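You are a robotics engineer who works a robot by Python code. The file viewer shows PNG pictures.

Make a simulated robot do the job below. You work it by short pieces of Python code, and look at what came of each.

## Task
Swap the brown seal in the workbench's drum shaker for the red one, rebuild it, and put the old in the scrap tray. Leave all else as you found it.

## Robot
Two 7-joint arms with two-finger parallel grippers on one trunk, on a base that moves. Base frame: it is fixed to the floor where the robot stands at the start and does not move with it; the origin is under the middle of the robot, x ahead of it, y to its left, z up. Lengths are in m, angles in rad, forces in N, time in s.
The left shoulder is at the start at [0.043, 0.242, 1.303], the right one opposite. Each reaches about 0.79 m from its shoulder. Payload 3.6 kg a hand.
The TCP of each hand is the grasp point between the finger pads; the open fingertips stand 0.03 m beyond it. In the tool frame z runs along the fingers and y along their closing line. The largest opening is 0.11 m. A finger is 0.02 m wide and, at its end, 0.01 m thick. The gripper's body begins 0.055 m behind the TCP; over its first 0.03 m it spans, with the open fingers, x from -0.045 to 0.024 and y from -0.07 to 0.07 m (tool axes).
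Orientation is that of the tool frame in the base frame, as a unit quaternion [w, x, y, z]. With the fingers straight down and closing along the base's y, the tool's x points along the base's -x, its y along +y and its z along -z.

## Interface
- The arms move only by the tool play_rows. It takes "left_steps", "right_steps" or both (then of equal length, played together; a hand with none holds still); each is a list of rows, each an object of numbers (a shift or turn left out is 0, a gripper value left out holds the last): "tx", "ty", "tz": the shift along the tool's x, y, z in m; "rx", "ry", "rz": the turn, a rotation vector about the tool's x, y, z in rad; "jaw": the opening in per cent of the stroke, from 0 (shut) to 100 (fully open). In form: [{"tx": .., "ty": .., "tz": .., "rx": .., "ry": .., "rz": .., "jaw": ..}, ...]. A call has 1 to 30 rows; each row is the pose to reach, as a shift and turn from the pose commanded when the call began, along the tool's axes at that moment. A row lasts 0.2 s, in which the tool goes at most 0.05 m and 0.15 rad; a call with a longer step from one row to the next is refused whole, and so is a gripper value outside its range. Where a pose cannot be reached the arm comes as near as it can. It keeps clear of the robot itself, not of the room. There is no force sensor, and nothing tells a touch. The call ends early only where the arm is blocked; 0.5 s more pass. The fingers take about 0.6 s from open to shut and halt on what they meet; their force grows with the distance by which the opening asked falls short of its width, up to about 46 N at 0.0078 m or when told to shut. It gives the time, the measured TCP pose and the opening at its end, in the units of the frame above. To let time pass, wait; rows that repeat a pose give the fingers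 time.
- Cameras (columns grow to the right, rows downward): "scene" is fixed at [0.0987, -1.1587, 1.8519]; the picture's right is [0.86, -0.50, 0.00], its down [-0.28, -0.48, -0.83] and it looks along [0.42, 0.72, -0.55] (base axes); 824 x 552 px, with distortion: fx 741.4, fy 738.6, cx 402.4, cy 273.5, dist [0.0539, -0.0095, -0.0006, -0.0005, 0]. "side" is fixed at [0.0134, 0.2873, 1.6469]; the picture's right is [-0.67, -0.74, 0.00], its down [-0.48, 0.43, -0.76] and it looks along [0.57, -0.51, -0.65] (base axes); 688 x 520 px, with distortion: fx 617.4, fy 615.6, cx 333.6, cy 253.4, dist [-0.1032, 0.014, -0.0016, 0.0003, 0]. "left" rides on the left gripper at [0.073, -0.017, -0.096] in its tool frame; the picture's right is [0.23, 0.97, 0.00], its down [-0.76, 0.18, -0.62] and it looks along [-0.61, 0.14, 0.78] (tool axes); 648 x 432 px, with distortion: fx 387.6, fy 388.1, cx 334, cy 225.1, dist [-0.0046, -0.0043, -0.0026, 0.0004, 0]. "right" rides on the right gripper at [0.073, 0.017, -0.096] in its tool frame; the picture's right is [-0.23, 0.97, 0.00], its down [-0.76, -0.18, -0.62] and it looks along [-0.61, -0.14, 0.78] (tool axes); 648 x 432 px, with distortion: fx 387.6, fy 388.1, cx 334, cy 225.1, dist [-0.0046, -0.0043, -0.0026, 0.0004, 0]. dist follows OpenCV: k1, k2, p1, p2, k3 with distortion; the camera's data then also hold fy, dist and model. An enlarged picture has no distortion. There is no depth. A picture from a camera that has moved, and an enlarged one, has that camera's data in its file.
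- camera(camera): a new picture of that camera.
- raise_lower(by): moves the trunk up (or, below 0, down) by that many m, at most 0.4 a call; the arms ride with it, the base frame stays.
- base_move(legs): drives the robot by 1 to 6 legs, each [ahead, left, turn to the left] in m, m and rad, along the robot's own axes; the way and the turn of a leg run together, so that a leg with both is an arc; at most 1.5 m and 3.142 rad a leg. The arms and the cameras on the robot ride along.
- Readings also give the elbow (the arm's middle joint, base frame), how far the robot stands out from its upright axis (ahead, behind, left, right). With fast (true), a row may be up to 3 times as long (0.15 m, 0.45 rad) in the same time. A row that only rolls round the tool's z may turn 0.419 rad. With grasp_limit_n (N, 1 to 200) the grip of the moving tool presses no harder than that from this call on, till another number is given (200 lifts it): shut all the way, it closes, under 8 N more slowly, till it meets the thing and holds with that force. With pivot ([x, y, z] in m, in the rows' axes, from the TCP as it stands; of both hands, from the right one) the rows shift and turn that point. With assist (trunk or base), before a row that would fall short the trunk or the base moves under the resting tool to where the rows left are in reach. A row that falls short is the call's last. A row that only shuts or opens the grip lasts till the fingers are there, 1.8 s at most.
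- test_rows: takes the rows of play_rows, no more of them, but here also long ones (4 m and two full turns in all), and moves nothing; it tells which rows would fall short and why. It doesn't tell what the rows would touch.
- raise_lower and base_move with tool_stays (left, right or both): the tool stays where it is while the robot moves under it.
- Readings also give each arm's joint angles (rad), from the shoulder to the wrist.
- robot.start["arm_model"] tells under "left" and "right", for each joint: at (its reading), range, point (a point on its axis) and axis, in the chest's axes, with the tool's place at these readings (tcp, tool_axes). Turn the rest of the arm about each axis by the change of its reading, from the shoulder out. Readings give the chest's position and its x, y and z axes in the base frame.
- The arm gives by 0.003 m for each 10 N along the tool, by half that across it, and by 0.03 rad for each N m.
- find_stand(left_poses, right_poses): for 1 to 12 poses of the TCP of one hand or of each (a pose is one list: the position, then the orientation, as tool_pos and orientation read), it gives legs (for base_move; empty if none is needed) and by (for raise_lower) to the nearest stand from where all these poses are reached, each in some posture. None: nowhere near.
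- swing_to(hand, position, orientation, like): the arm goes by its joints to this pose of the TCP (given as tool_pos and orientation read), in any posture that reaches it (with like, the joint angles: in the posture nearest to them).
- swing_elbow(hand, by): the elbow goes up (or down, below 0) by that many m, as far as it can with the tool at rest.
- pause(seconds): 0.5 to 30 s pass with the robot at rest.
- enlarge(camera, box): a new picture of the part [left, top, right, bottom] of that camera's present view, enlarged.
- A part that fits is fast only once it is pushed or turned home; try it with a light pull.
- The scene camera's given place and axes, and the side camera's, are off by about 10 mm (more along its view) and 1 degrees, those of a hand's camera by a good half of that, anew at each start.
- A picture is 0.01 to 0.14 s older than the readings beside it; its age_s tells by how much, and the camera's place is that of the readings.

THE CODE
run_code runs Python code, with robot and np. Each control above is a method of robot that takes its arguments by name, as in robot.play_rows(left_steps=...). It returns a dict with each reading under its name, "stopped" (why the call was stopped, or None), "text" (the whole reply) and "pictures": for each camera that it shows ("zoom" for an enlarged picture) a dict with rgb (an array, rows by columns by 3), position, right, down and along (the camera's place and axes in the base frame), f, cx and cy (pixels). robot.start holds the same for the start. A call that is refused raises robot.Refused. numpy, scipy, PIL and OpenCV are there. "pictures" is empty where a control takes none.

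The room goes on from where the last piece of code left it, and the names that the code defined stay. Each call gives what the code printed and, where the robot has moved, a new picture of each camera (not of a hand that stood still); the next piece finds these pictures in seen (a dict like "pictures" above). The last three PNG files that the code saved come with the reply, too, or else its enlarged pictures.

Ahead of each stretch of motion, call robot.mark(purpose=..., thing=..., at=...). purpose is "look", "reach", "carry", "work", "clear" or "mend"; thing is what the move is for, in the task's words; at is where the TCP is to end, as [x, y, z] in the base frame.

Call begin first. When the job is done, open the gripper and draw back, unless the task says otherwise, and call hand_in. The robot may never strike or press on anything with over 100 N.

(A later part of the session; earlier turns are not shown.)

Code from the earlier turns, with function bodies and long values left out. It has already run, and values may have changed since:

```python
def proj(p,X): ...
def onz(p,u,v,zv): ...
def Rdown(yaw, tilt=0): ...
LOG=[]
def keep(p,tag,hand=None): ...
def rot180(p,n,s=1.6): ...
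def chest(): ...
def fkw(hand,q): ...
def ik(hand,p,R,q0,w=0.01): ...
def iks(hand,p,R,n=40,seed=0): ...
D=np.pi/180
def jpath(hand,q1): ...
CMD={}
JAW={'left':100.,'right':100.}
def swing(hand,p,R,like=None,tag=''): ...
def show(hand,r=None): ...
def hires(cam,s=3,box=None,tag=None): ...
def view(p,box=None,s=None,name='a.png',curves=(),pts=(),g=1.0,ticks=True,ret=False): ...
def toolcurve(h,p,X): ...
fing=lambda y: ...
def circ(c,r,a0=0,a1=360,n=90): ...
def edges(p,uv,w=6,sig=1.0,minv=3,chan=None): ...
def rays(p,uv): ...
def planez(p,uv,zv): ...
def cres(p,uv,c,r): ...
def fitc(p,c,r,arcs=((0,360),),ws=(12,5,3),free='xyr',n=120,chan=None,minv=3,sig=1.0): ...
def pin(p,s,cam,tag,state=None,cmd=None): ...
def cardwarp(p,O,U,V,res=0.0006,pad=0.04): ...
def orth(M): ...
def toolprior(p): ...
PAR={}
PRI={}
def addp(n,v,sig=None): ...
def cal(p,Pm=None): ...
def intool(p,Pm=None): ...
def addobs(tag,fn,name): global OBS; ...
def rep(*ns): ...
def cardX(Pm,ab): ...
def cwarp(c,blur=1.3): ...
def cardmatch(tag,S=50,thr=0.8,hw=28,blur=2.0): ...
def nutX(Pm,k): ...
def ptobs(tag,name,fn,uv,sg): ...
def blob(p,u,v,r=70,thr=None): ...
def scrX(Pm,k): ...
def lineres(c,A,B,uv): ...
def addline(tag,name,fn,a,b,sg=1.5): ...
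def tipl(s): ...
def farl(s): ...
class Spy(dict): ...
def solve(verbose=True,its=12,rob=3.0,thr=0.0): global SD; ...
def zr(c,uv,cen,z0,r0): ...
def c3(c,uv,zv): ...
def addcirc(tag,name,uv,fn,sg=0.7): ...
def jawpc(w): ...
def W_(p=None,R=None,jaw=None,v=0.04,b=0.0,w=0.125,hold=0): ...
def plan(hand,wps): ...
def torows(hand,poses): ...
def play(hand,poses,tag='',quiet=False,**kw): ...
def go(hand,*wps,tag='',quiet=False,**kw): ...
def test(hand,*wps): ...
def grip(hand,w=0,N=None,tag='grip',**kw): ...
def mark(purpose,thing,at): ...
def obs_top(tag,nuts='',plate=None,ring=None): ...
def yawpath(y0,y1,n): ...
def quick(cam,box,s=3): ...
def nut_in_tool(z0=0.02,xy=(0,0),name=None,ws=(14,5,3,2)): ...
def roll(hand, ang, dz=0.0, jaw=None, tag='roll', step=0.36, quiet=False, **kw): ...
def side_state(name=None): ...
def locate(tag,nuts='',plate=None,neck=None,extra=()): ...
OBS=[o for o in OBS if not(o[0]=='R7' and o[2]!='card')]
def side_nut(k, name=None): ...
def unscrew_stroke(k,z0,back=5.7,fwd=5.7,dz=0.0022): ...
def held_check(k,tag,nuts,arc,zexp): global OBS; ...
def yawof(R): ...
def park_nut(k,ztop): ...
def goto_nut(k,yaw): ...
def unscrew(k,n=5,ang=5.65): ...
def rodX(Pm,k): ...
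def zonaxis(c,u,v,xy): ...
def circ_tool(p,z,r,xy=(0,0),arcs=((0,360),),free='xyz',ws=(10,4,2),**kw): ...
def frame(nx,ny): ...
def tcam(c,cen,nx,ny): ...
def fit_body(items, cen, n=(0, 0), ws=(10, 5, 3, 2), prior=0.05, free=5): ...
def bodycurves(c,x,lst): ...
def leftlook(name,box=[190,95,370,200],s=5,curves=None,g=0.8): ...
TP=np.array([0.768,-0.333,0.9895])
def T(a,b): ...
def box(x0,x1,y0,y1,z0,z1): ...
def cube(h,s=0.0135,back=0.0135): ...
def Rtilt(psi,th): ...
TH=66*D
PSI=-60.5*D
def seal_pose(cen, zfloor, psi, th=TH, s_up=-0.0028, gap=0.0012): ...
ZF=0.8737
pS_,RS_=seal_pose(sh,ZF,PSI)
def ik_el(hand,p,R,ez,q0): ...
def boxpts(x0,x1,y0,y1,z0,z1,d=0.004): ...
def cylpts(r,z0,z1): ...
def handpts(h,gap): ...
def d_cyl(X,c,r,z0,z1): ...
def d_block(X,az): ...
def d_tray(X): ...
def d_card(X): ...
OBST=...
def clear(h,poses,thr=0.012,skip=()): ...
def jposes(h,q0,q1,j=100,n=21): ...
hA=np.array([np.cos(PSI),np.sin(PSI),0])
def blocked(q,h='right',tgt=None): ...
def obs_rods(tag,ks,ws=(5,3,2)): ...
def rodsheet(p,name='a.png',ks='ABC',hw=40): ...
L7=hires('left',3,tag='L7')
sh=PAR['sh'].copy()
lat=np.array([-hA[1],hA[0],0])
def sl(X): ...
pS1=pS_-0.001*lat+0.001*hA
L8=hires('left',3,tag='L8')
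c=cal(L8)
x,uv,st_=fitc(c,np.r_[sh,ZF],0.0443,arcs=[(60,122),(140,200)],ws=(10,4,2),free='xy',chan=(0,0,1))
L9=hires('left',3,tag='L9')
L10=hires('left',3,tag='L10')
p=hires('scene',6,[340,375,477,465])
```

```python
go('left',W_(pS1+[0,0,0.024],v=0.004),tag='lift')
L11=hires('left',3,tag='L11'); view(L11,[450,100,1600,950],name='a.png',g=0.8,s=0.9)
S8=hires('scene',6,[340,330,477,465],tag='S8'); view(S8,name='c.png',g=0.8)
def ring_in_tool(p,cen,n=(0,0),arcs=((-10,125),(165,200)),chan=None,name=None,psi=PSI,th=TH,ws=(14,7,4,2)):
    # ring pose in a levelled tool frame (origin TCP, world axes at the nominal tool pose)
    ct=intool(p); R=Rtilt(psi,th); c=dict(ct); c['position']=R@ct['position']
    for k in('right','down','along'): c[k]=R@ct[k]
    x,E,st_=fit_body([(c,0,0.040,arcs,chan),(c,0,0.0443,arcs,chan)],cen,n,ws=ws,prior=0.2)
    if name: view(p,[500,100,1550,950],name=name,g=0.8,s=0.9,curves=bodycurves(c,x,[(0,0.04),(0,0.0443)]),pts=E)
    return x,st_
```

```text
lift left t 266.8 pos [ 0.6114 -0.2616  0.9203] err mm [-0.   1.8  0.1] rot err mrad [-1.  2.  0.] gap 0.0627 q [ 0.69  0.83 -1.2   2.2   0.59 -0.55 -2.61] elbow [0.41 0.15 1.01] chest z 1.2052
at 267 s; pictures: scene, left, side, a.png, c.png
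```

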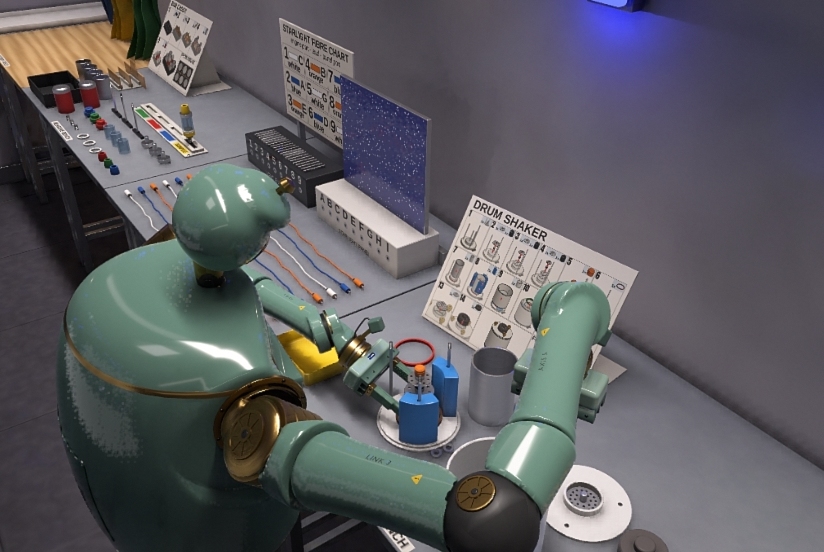

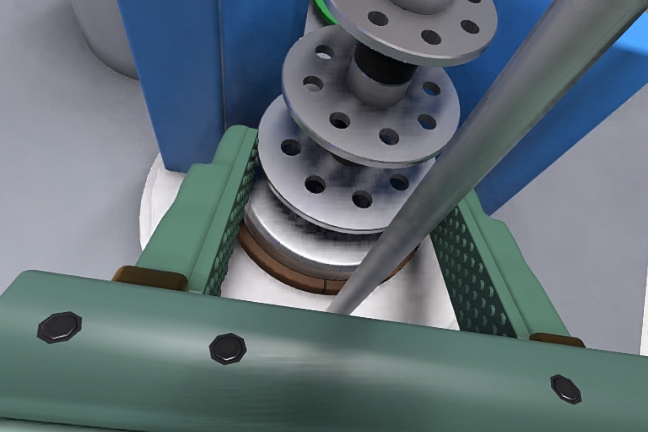

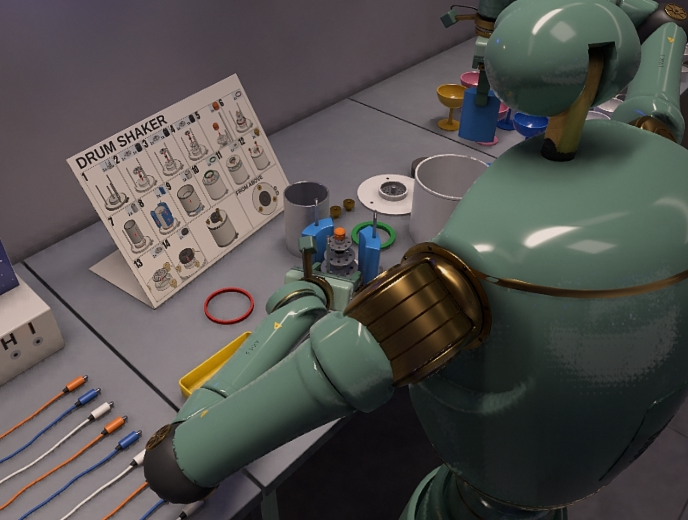

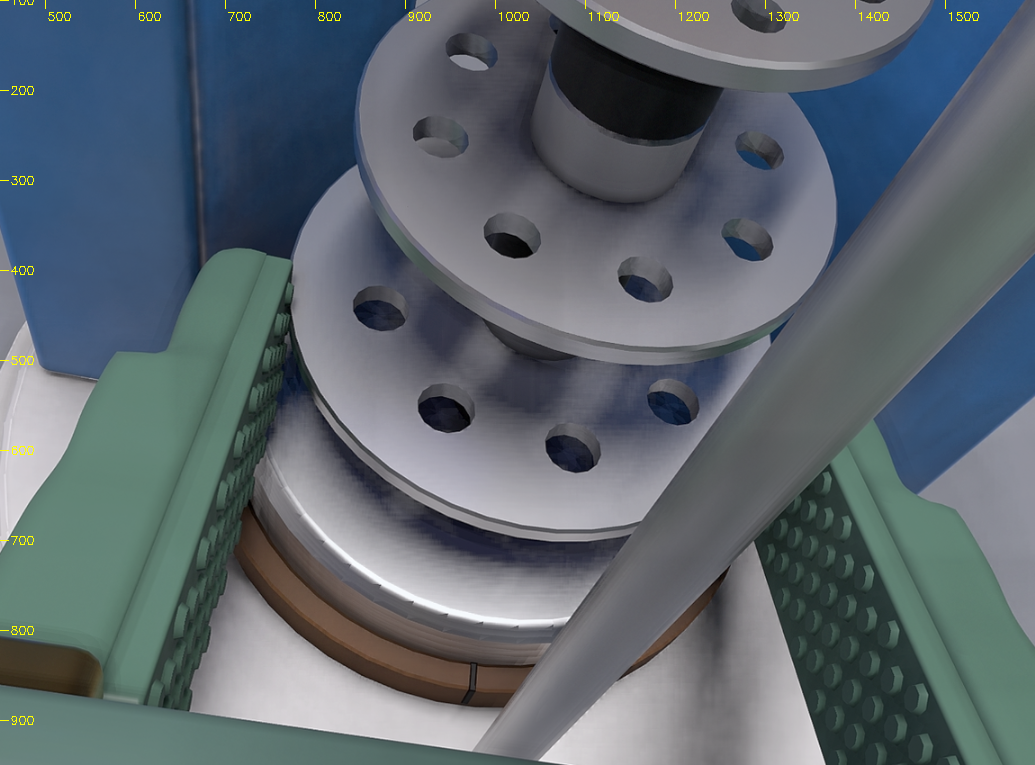

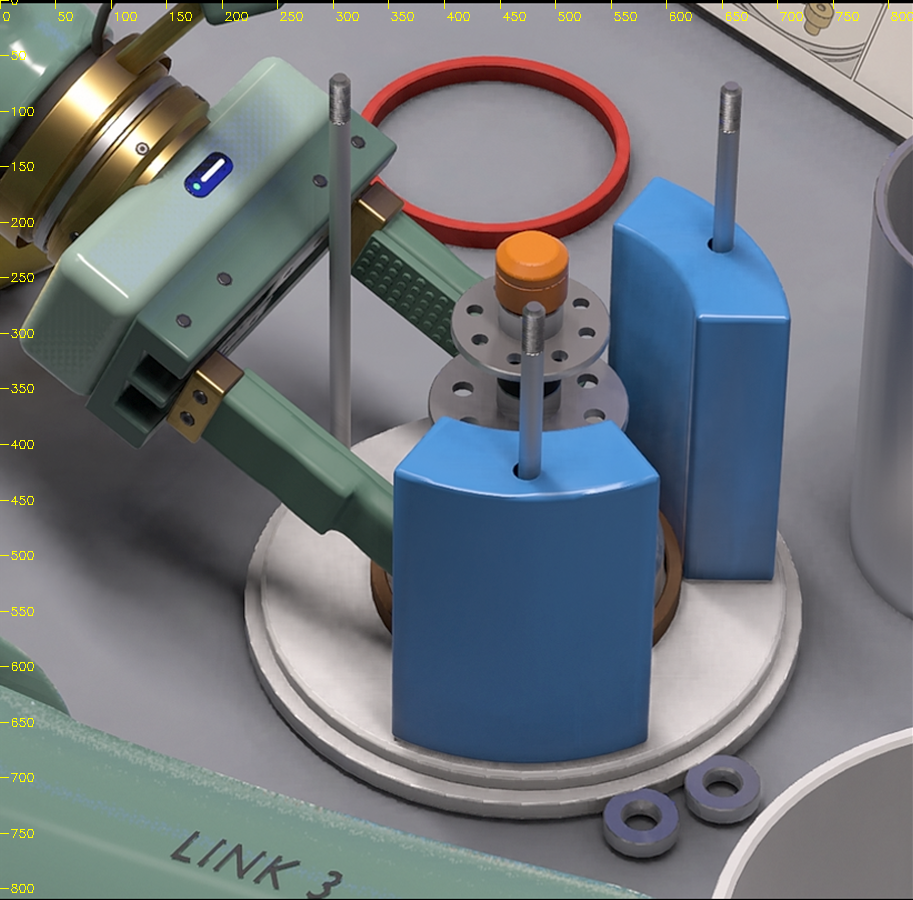

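```python
mark('mend','brown seal',CMD['left'][0])
grip('left',0.098,tag='open')
S9=hires('scene',6,[340,330,477,465],tag='S9'); D12=hires('side',6,[275,140,389,325],tag='D12')
def rods_now(pS,pD,guess=(0,0),ks='ABC',verbose=True):
    out={}
    for k in ks:
        obs=[]
        for p in (pS,pD):
            if p is None: continue
            c=cal(p); X=rodX(PAR,k)+[*guess,0]
            try:
                x,e,st_=fitc(c,X,0.002,ws=(4,3,2,2),n=40,free='xy')
                if st_[0]>=24: obs.append(x[:2])
            except Exception: pass
        if verbose: print(k,[((o-rodX(PAR,k)[:2])*1000).round(1) for o in obs])
        if obs: out[k]=np.mean(obs,0)
    return out
rn=rods_now(S9,D12,(0.0007,-0.0012)); rodsheet(S9,'a.png',hw=25); rodsheet(D12,'b.png',hw=25)
PSI2=-93.5*D
p2,R2_=seal_pose(sh,ZF,PSI2,s_up=0.0116,gap=0.0008)
for nm,(p,R) in (('seal',(p2,R2_)),('+.08',(p2+[0,0,.08],R2_)),('+.17',(p2+[0,0,.17],R2_)),('wait',(np.array([0.64,-0.15,1.0]),R2_))):
    print(nm)
    for ez in (1.0,1.04,1.08,1.12):
        o=[]
        for q0 in ([0.8,0.8,-1.1,2.0,2.0,-0.9,2.5],[0.8,0.8,-1.1,2.0,-1.2,0.9,-2.0]):
            q,e,m=ik_el('left',p,R,ez,np.array(q0)); o.append('%s m%.2f%s'%(q.round(2),m,'' if e<1e-3 else ' X'))
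        print(ez,*o)
clear('left',[(p2,R2_,jawpc(0.093))],skip=('blockB',))
```

```text
open left t 267.6 pos [ 0.611  -0.2633  0.9203] err mm [-0.4  0.1  0.1] rot err mrad [-4.  1.  1.] gap 0.0976 q [ 0.69  0.82 -1.2   2.19  0.59 -0.55 -2.61] elbow [0.41 0.15 1.01] chest z 1.2051
A [array([ 1.2, -1.3]), array([ 1.2, -1.2])]
B [array([ 0.8, -1.8]), array([ 0.7, -1.6])]
C [array([ 0.6, -1.1]), array([ 0.5, -1.3])]
seal
1.0 [ 0.77  0.66 -1.06  1.74  2.11 -0.94  2.22] m0.75 [ 0.77  0.66 -1.06  1.74 -1.53  0.94 -1.42] m0.77
1.04 [ 0.98  0.72 -1.35  1.74  2.29 -0.73  2.04] m0.57 [ 0.98  0.72 -1.35  1.74 -1.23  0.73 -1.48] m0.77
1.08 [ 1.2   0.73 -1.66  1.74  2.56 -0.57  1.79] m0.30 [ 1.2   0.73 -1.66  1.74 -0.87  0.57 -1.65] m0.77
1.12 [ 1.42  0.69 -1.95  1.74  3.01 -0.47  1.39] m-0.14 [ 1.42  0.69 -1.95  1.74 -0.37  0.47 -1.99] m0.61
+.08
1.0 [ 0.76  0.64 -0.84  1.91  2.03 -1.14  2.56] m0.44 [ 0.76  0.64 -0.84  1.91 -1.73  1.14 -1.2 ] m0.61
1.04 [ 0.94  0.74 -1.09  1.91  2.11 -0.93  2.44] m0.56 [ 0.94  0.73 -1.09  1.91 -1.52  0.93 -1.19] m0.61
1.08 [ 1.14  0.79 -1.35  1.91  2.24 -0.74  2.29] m0.61 [ 1.14  0.79 -1.35  1.91 -1.28  0.74 -1.23] m0.61
1.12 [ 1.35  0.8  -1.62  1.91  2.45 -0.59  2.08] m0.42 [ 1.35  0.8  -1.62  1.91 -1.    0.59 -1.36] m0.61
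+.17
1.0 [ 0.8   0.53 -0.61  2.01  2.05 -1.43  2.92] m0.08 [ 0.8   0.53 -0.61  2.01 -1.91  1.43 -1.04] m0.50
1.04 [ 0.95  0.67 -0.82  2.01  2.09 -1.19  2.81] m0.19 [ 0.95  0.67 -0.82  2.01 -1.7   1.19 -0.98] m0.50
1.08 [ 1.11  0.76 -1.04  2.01  2.16 -0.99  2.7 ] m0.31 [ 1.11  0.76 -1.04  2.01 -1.51  0.99 -0.98] m0.50
1.12 [ 1.31  0.82 -1.28  2.01  2.26 -0.82  2.56] m0.44 [ 1.31  0.82 -1.28  2.01 -1.32  0.82 -1.01] m0.50
wait
1.0 [ 0.56  0.75 -0.41  1.88  2.35 -1.55  2.54] m0.46 [ 0.56  0.75 -0.41  1.88 -1.7   1.55 -1.51] m0.64
1.04 [ 0.69  0.9  -0.65  1.88  2.42 -1.33  2.39] m0.45 [ 0.69  0.9  -0.65  1.88 -1.47  1.33 -1.5 ] m0.64
1.08 [ 0.89  1.01 -0.93  1.88  2.52 -1.16  2.23] m0.34 [ 0.89  1.01 -0.93  1.88 -1.25  1.16 -1.54] m0.64
1.12 [ 1.15  1.08 -1.29  1.88  2.66 -1.01  2.05] m0.20 [ 1.15  1.08 -1.29  1.88 -1.02  1.01 -1.63] m0.64
{('tip', 'base'): (np.float64(0.8), 0), ('tip', 'stack'): (np.float64(6.5), 0), ('tip', 'rodB'): (np.float64(2.2), 0), ('finger', 'base'): (np.float64(8.7), 0), ('finger', 'stack'): (np.float64(9.0), 0), ('finger', 'rodA'): (np.float64(9.9), 0), ('finger', 'rodB'): (np.float64(3.3), 0), ('body', 'rodA'): (np.float64(5.6), 0)}
at 268 s; pictures: scene, left, side, a.png, b.png
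```

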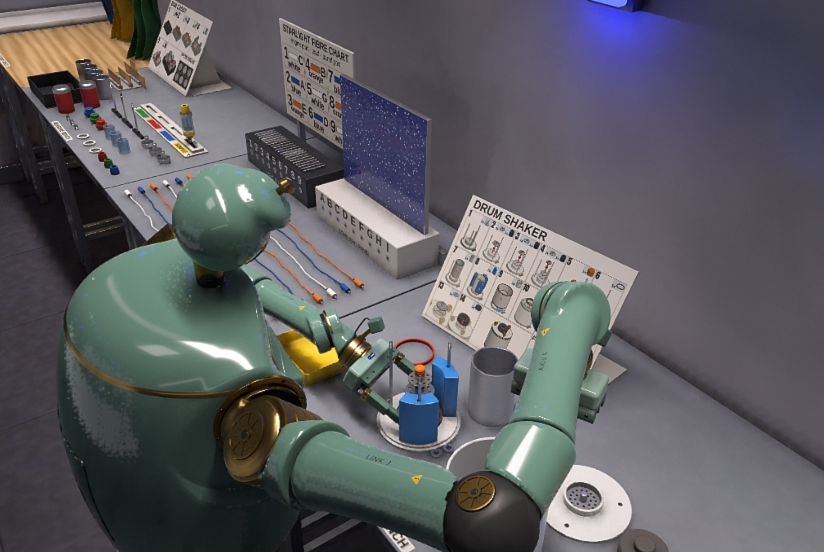

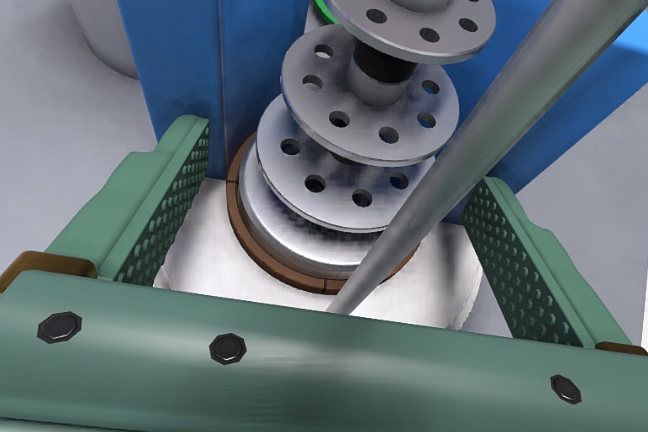

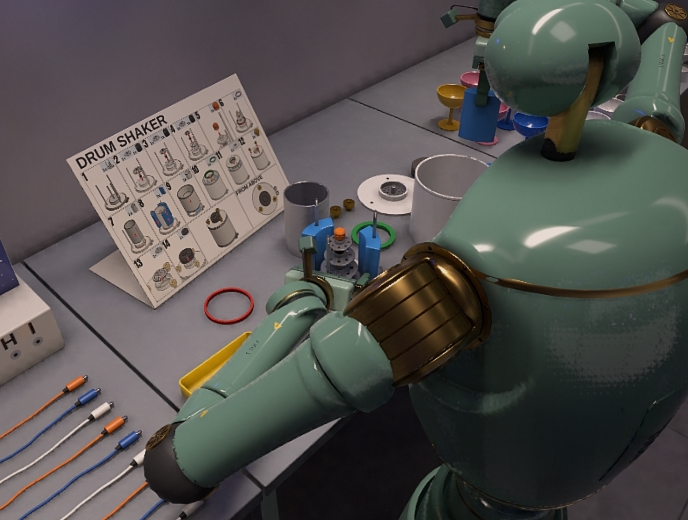

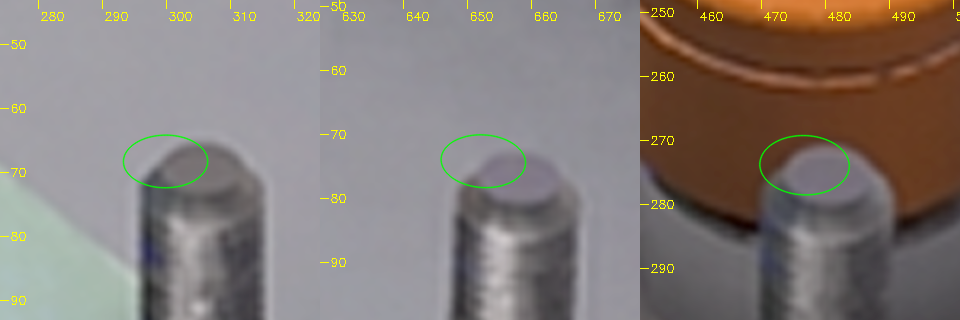

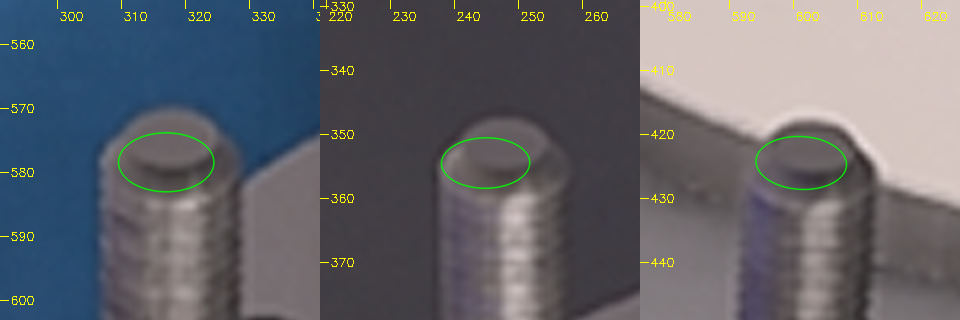

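```python
import copy
CAL=(copy.deepcopy(PAR),copy.deepcopy(PRI),list(OBS))
OBS=[]
for n in list(PAR):
    if not n.startswith('n_'): PRI[n]=(PAR[n].copy(),np.full(len(PAR[n]),1e-6))
def set_base(rn):
    global sh
    ks=list(rn); A=np.array([rodX(PAR,k)[:2]-PAR['sh'] for k in ks]); B=np.array([rn[k] for k in ks]); a=A-A.mean(0); b=B-B.mean(0)
    ang=np.arctan2((a[:,0]*b[:,1]-a[:,1]*b[:,0]).sum(),(a*b).sum()); Rz=np.array([[np.cos(ang),-np.sin(ang)],[np.sin(ang),np.cos(ang)]])
    PAR['sh']=B.mean(0)-Rz@A.mean(0); PAR['bolt']=PAR['bolt']+[0,ang]; sh=PAR['sh'].copy()
    for n in('sh','bolt'): PRI[n]=(PAR[n].copy(),PRI[n][1])
    print('base',sh,'angle',round(PAR['bolt'][1]/D,2))
set_base(rn)
PSI2=PAR['bolt'][1]-93*D; h2=np.array([np.cos(PSI2),np.sin(PSI2),0]); lat2=np.array([-h2[1],h2[0],0])
p2,R2_=seal_pose(sh,ZF,PSI2,s_up=0.0116,gap=0.0008)
pLW=np.array([0.635,-0.15,0.99])
wps=[W_(CMD['left'][0]-0.072*hA+[0,0,0.045],v=0.025,b=0.012),W_(pLW,R2_,v=0.025,w=0.1)]
clear('left',plan('left',wps),0.02); test('left',*wps)
```

```text
base [ 0.6296 -0.2933] angle -0.84
{('tip', 'stack'): (np.float64(15.7), 0), ('tip', 'blockB'): (np.float64(13.2), 0), ('tip', 'blockC'): (np.float64(13.2), 0)}
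every row is in reach
at 268 s; pictures: scene, side
```

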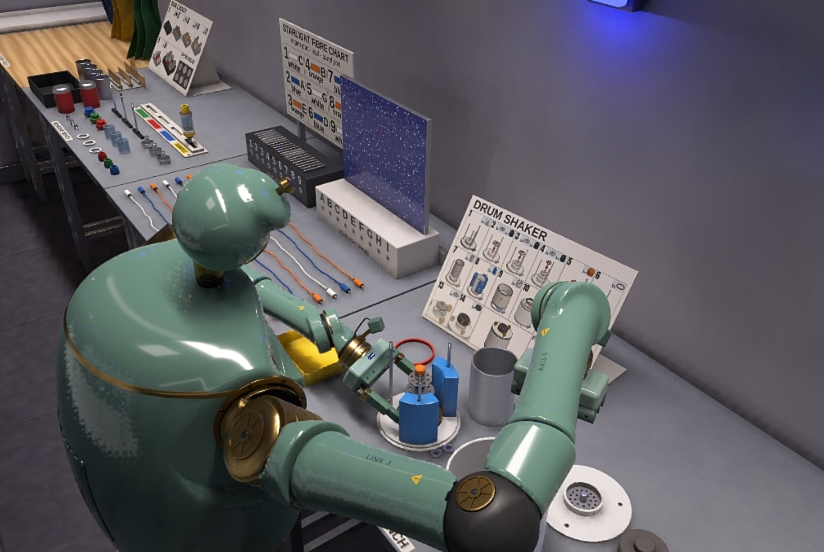

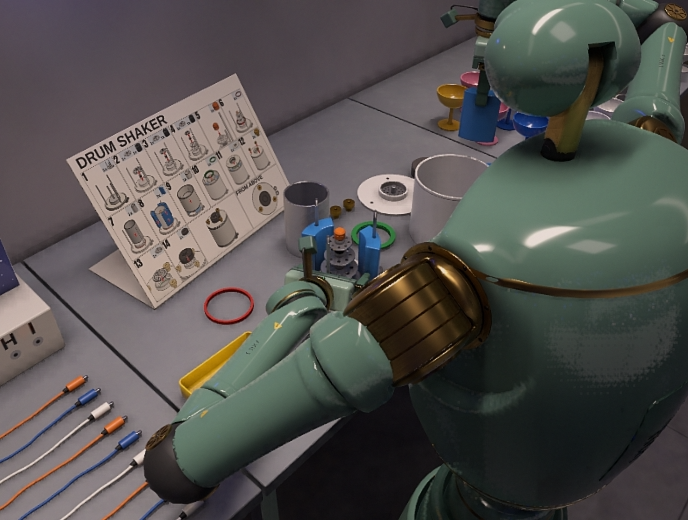

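```python
mark('mend','brown seal',pLW)
go('left',*wps,tag='Lback')
BAP=np.array([0.555,-0.437,0.9707])
mark('carry','blue block of the drum shaker',BAP)
wps=[W_([BAP[0],BAP[1],1.15],b=0.03,v=0.035),W_(BAP+[0,0,0.012],b=0.004,v=0.03),W_(BAP,v=0.005)]
t=robot.test_rows(right_steps=torows('right',plan('right',wps)))['text']; print(t); assert 'short' not in t
go('right',*wps,tag='blockA down')
R30=hires('right',3,tag='R30'); view(R30,name='a.png',g=0.8)
L12=hires('left',3,tag='L12'); view(L12,name='b.png',g=0.8)
```

```text
Lback left t 270.8 pos [ 0.6349 -0.1487  0.9887] err mm [-0.1  1.3 -1.3] rot err mrad [ 1.  1. -1.] gap 0.0976 q [ 2.06  0.89 -2.53  1.88  0.    0.81 -2.39] elbow [0.48 0.17 1.25] chest z 1.2047
every row is in reach
blockA down right t 274.2 pos [ 0.5557 -0.4373  0.9713] err mm [ 0.7 -0.3  0.6] rot err mrad [-4. -1.  3.] gap 0.0272 q [ 1.9   0.67 -1.92  2.3  -2.06  1.55  0.63] elbow [ 0.54 -0.71  1.24] chest z 1.2003
at 274 s; pictures: scene, right, left, side, a.png, b.png
```

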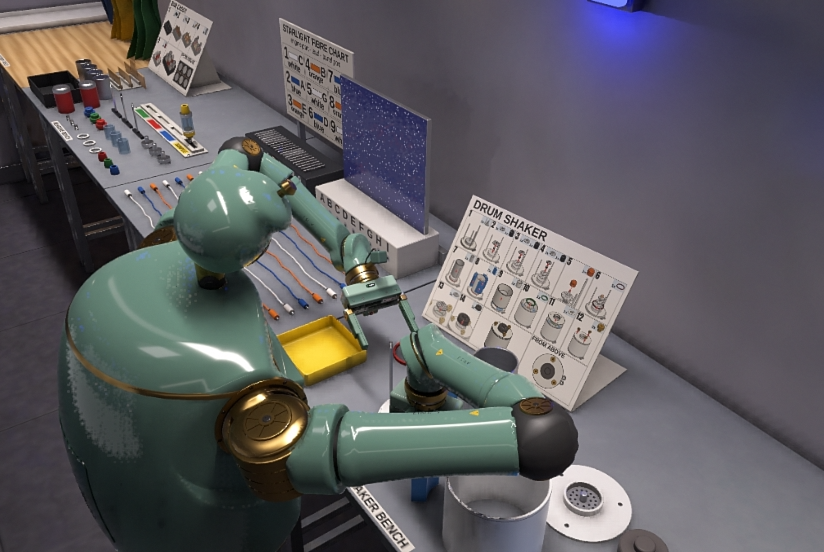

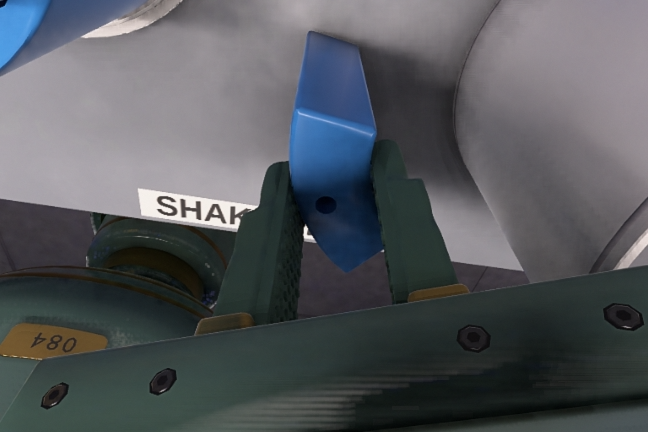

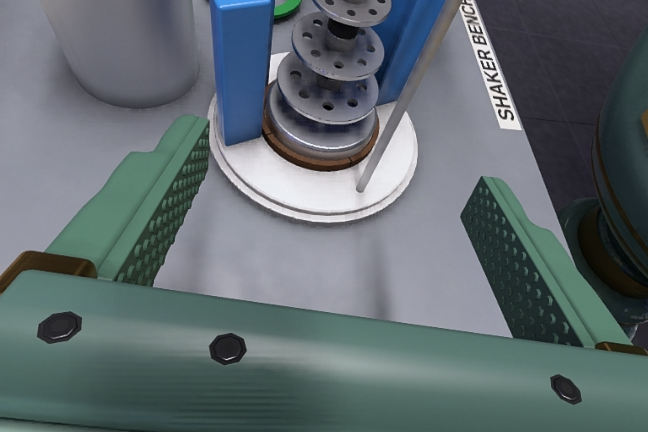

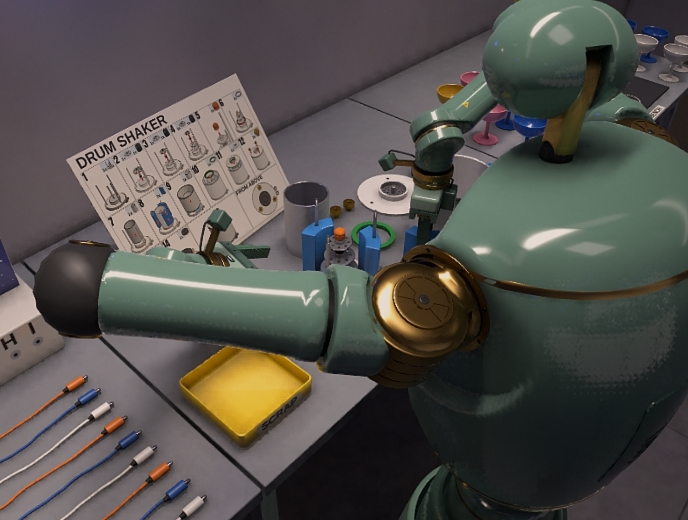

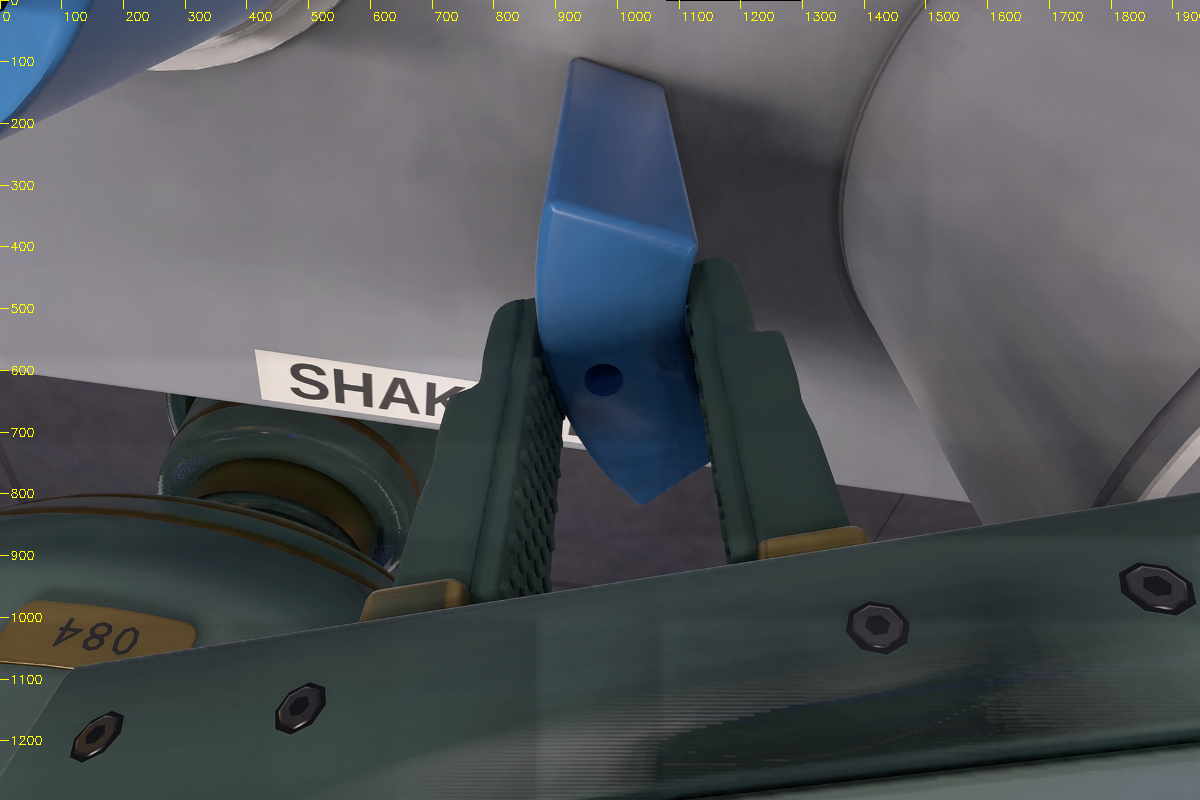

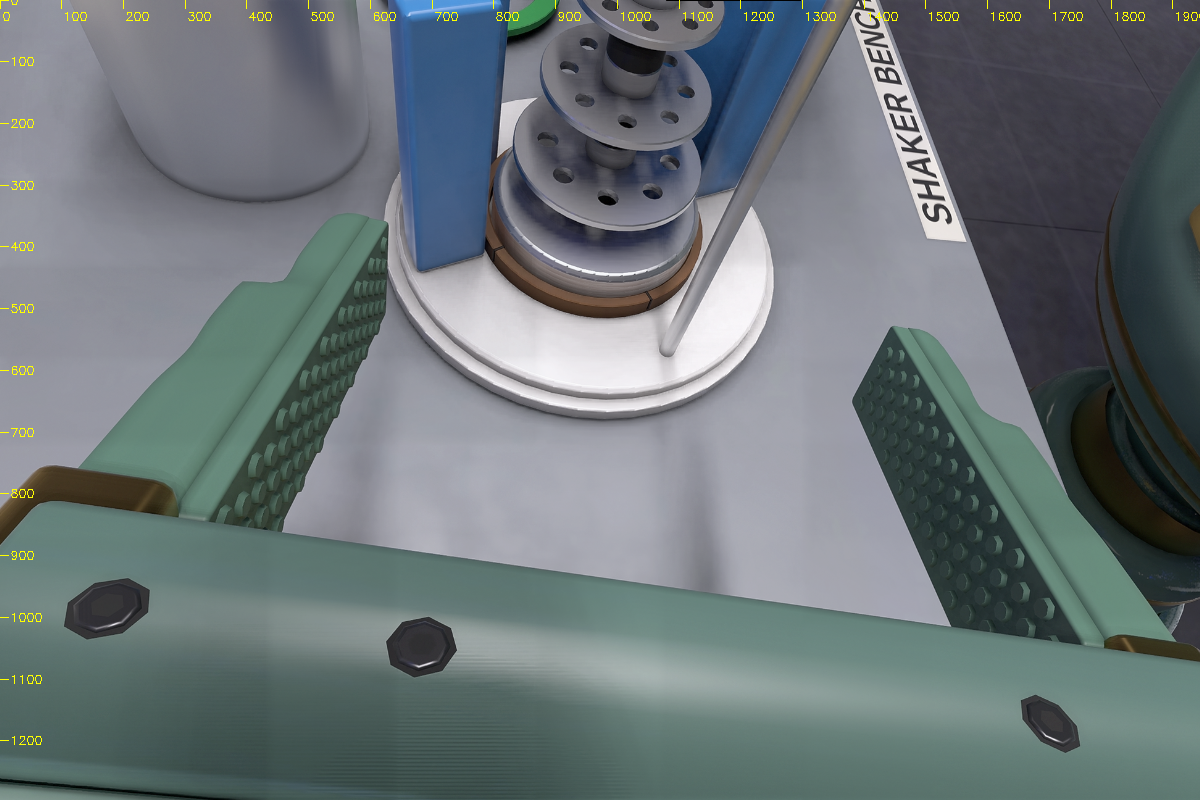

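```python
mark('clear','blue block of the drum shaker',BAP+[0,0,0.05])
grip('right',0.038,quiet=True)
R31=hires('right',3,tag='R31'); ct=intool(R31)
x,uv,st_=fitc(ct,[0,-0.0036,0.0118],0.0037,ws=(10,4,2),n=60,free='xy'); print('A hole in tool',x,st_)
azB=PAR['bolt'][1]; eB=np.array([np.cos(azB),np.sin(azB)])
pBB=np.r_[sh+0.0576*eB,0.984]; RBB=Rdown(azB-90*D)
mark('reach','blue block of the drum shaker',pBB)
go('right',W_(np.r_[BAP[:2],1.085],v=0.028,b=0.025),W_(np.r_[pBB[:2],1.085],RBB,b=0.012,w=0.14),W_(pBB,v=0.016),tag='atblockB')
R32=hires('right',3,tag='R32'); view(R32,name='a.png',g=0.8); view(R31,[700,0,1400,1000],name='b.png',g=0.8,pts=[uv])
```

```text
A hole in tool [-0.0009 -0.0035  0.0118  0.0037] (60, 60, 0.22)
atblockB right t 279.0 pos [ 0.6878 -0.2946  0.984 ] err mm [ 0.6 -0.5  0. ] rot err mrad [-1.  4.  3.] gap 0.0383 q [ 1.88  0.13 -1.9   1.49 -1.8   1.53 -0.71] elbow [ 0.59 -0.55  1.25] chest z 1.2058
at 279 s; pictures: scene, right, side, a.png, b.png
```

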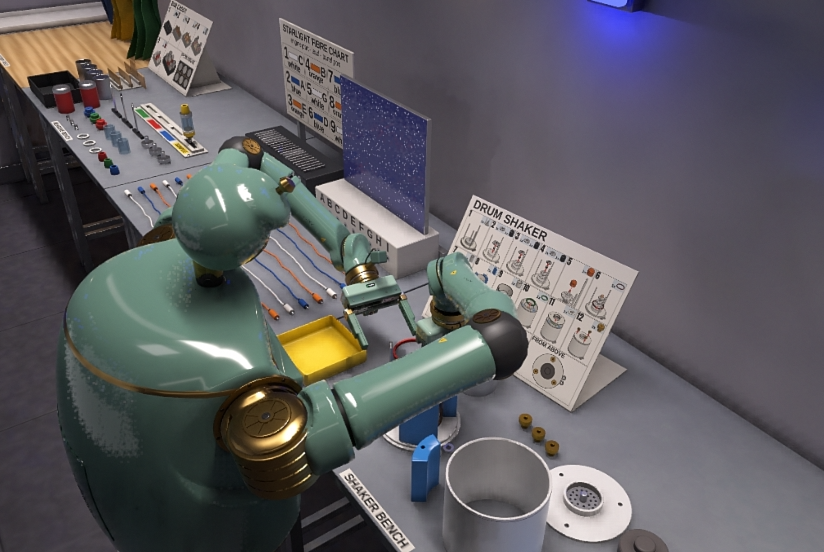

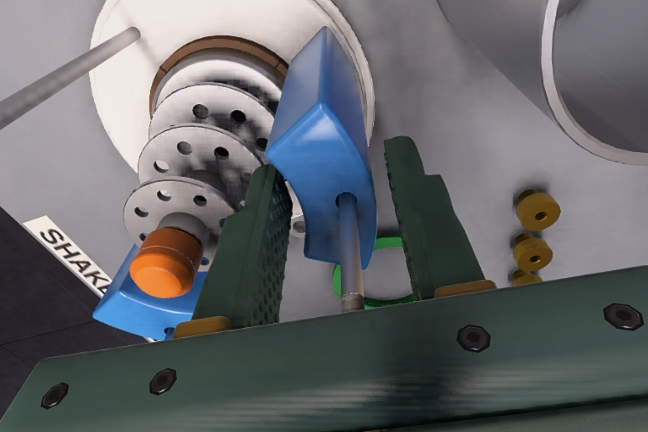

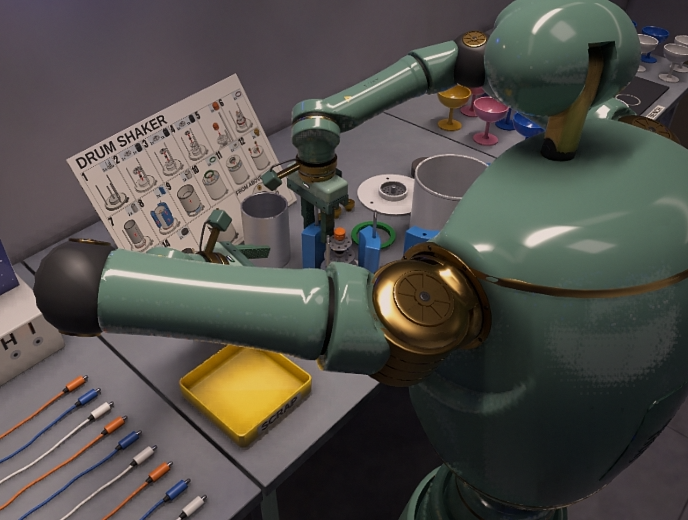

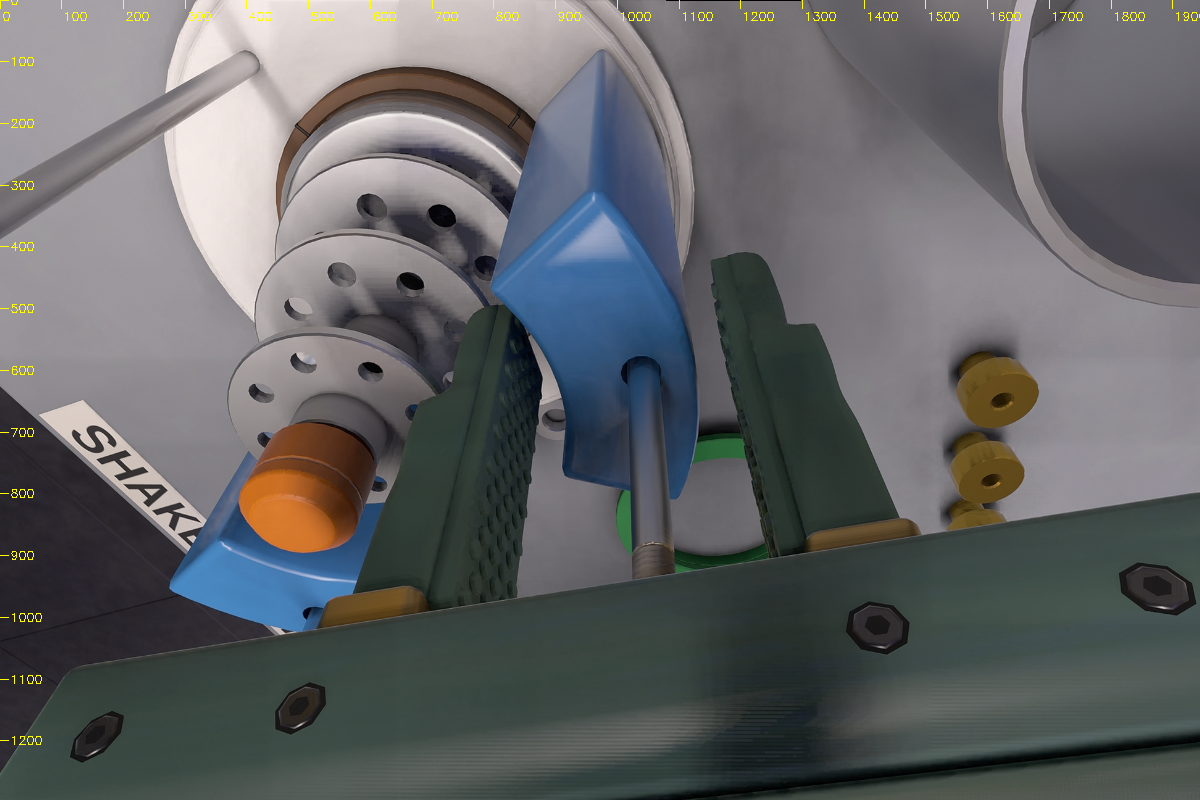

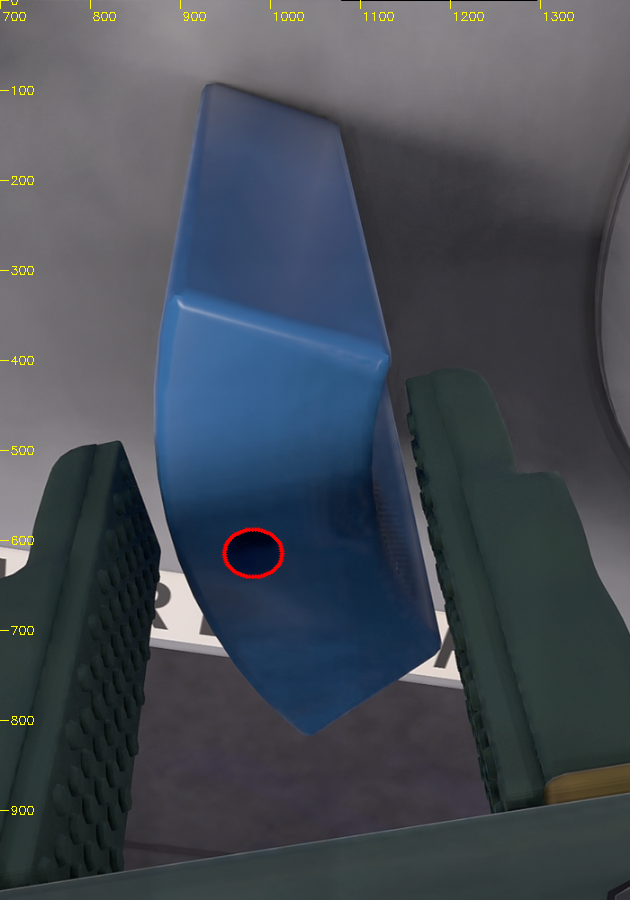

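```python
D13=hires('side',4,[215,150,440,290],tag='D13'); cD=cal(D13); view(D13,name='a.png',g=0.8,curves=[proj(cD,circ(np.r_[TP[:2],0.9865],0.044))])
L13=hires('left',3,tag='L13'); view(L13,name='b.png',g=0.8,curves=[proj(cal(L13),circ(np.r_[TP[:2],0.86],0.044))])
S10=hires('scene',4,[380,310,600,470],tag='S10'); view(S10,name='c.png',g=0.8)
print(onz(cD,200,220,0.9865))
for t,s in LOG[-4:]: print(t,s['t'],s['right_tool_pos'],s['right_elbow'],s['left_tool_pos'],s['left_elbow'],s['chest position'],s['stopped'])
```

```text
[ 0.7864 -0.2512  0.9865]
Lback 270.8 [0.6206, -0.6495, 1.162] [0.3908, -0.8177, 1.2968] [0.6349, -0.1487, 0.9887] [0.4835, 0.1743, 1.2528] [0.2584, -0.2979, 1.2047] None
blockA down 274.2 [0.5557, -0.4373, 0.9713] [0.5361, -0.713, 1.2412] [0.6352, -0.1488, 0.9884] [0.4795, 0.1737, 1.2477] [0.2575, -0.2982, 1.2003] None
grip 274.8 [0.5552, -0.4368, 0.971] [0.5344, -0.7147, 1.2411] [0.6351, -0.1488, 0.9885] [0.4795, 0.1737, 1.2477] [0.2573, -0.2982, 1.2004] None
atblockB 279.0 [0.6878, -0.2946, 0.984] [0.5869, -0.5536, 1.2507] [0.6352, -0.1487, 0.9885] [0.4822, 0.1746, 1.2527] [0.2586, -0.2986, 1.2058] None
at 279 s; pictures: a.png, b.png, c.png
```

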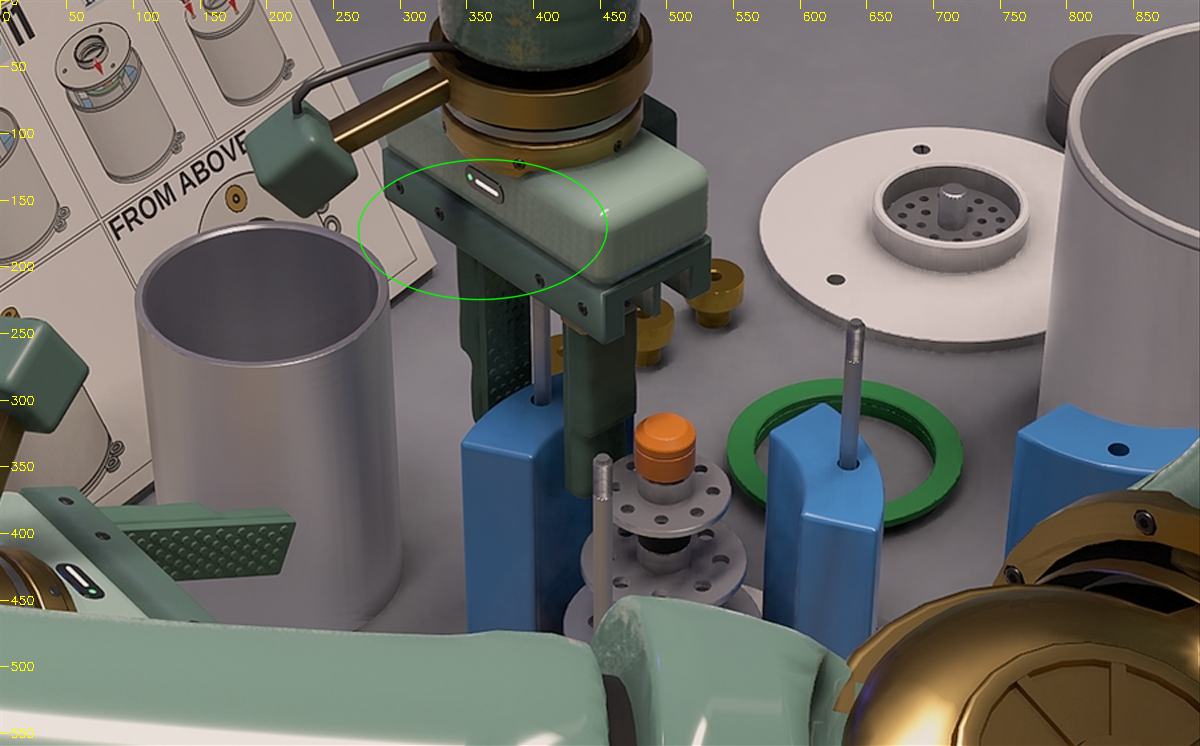

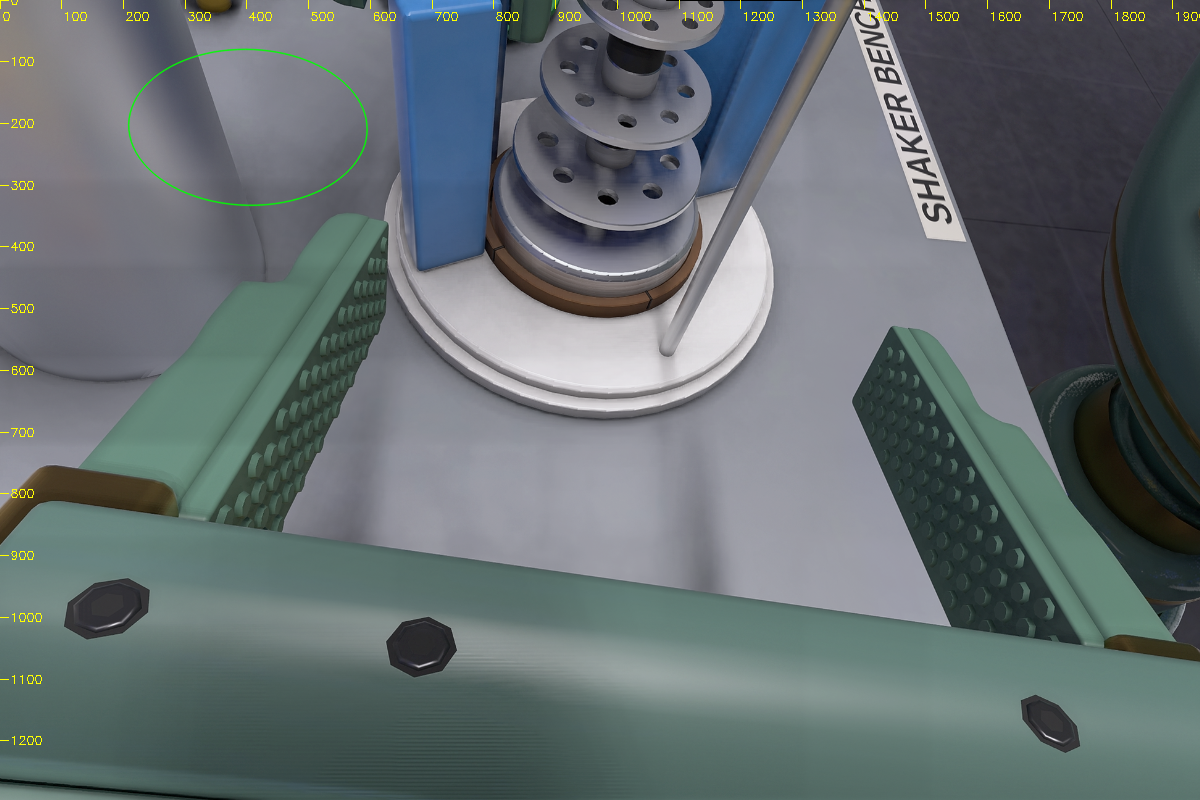

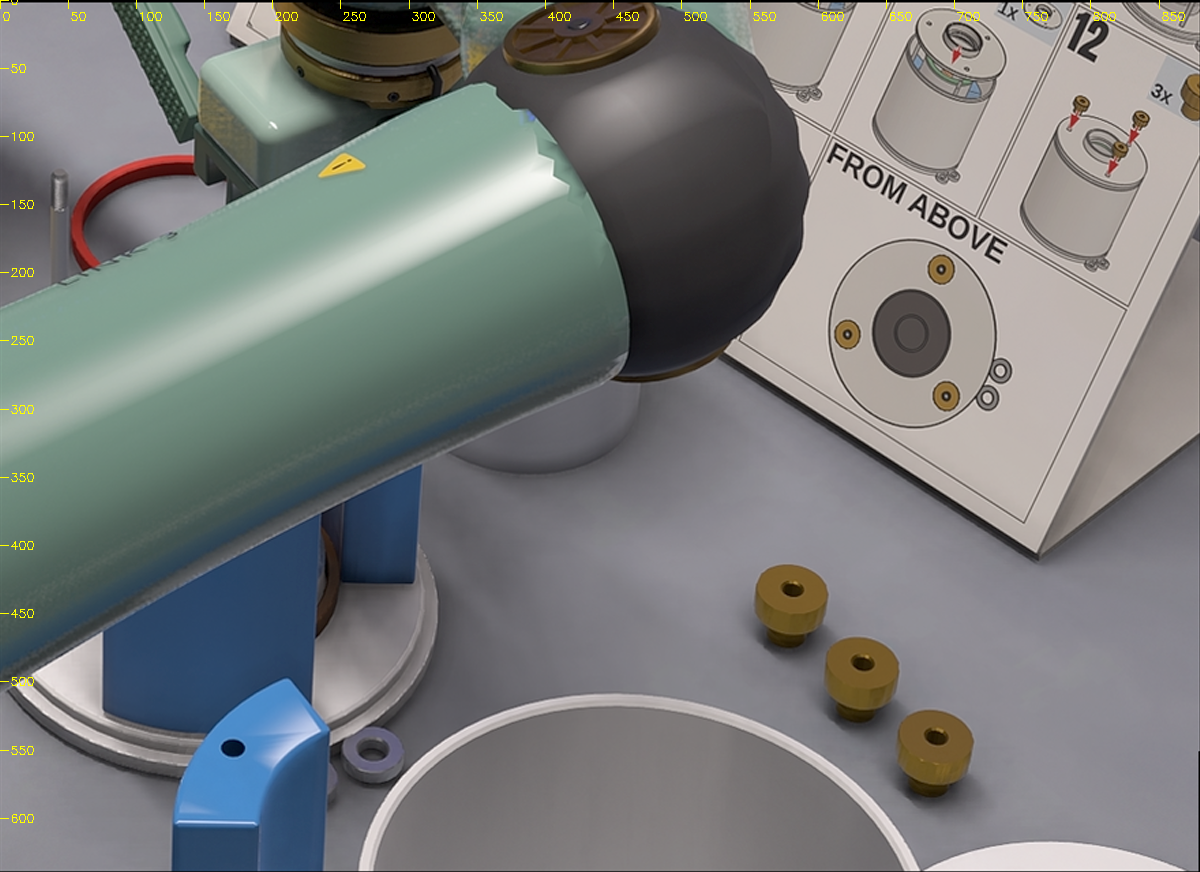

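```python
import inspect
print(CMD); print(JAW); print(OBST)
from PIL import Image
for c in ['scene','side']:
    r=robot.camera(camera=c); Image.fromarray(r['pictures'][c]['rgb']).save(f'{c}_now.png')
```

```text
{'left': (array([ 0.635, -0.15 ,  0.99 ]), array([[-0.0272, -0.9978, -0.0612],
       [-0.4058,  0.067 , -0.9115],
       [ 0.9135,  0.    , -0.4067]])), 'right': (array([ 0.6872, -0.2941,  0.984 ]), array([[ 0.0147,  0.9999,  0.    ],
       [ 0.9999, -0.0147,  0.    ],
       [ 0.    ,  0.    , -1.    ]]))}
{'left': 89.00999091734786, 'right': 34.514078110808356}
{'bench': <function <lambda> at 0x7f21813b7420>, 'base': <function <lambda> at 0x7f21813b7c40>, 'stack': <function <lambda> at 0x7f21813b7d80>, 'blockB': <function <lambda> at 0x7f21813fcd60>, 'blockC': <function <lambda> at 0x7f21813fc860>, 'tray': <function d_tray at 0x7f21813b7a60>, 'card': <function d_card at 0x7f21813b6a20>, 'tube': <function <lambda> at 0x7f21813fc7c0>, 'red': <function <lambda> at 0x7f21813fc220>, 'rodA': <function <lambda> at 0x7f21813fc900>, 'rodB': <function <lambda> at 0x7f21813fcae0>, 'rodC': <function <lambda> at 0x7f21813fccc0>}
at 279 s; pictures: scene_now.png, side_now.png
```

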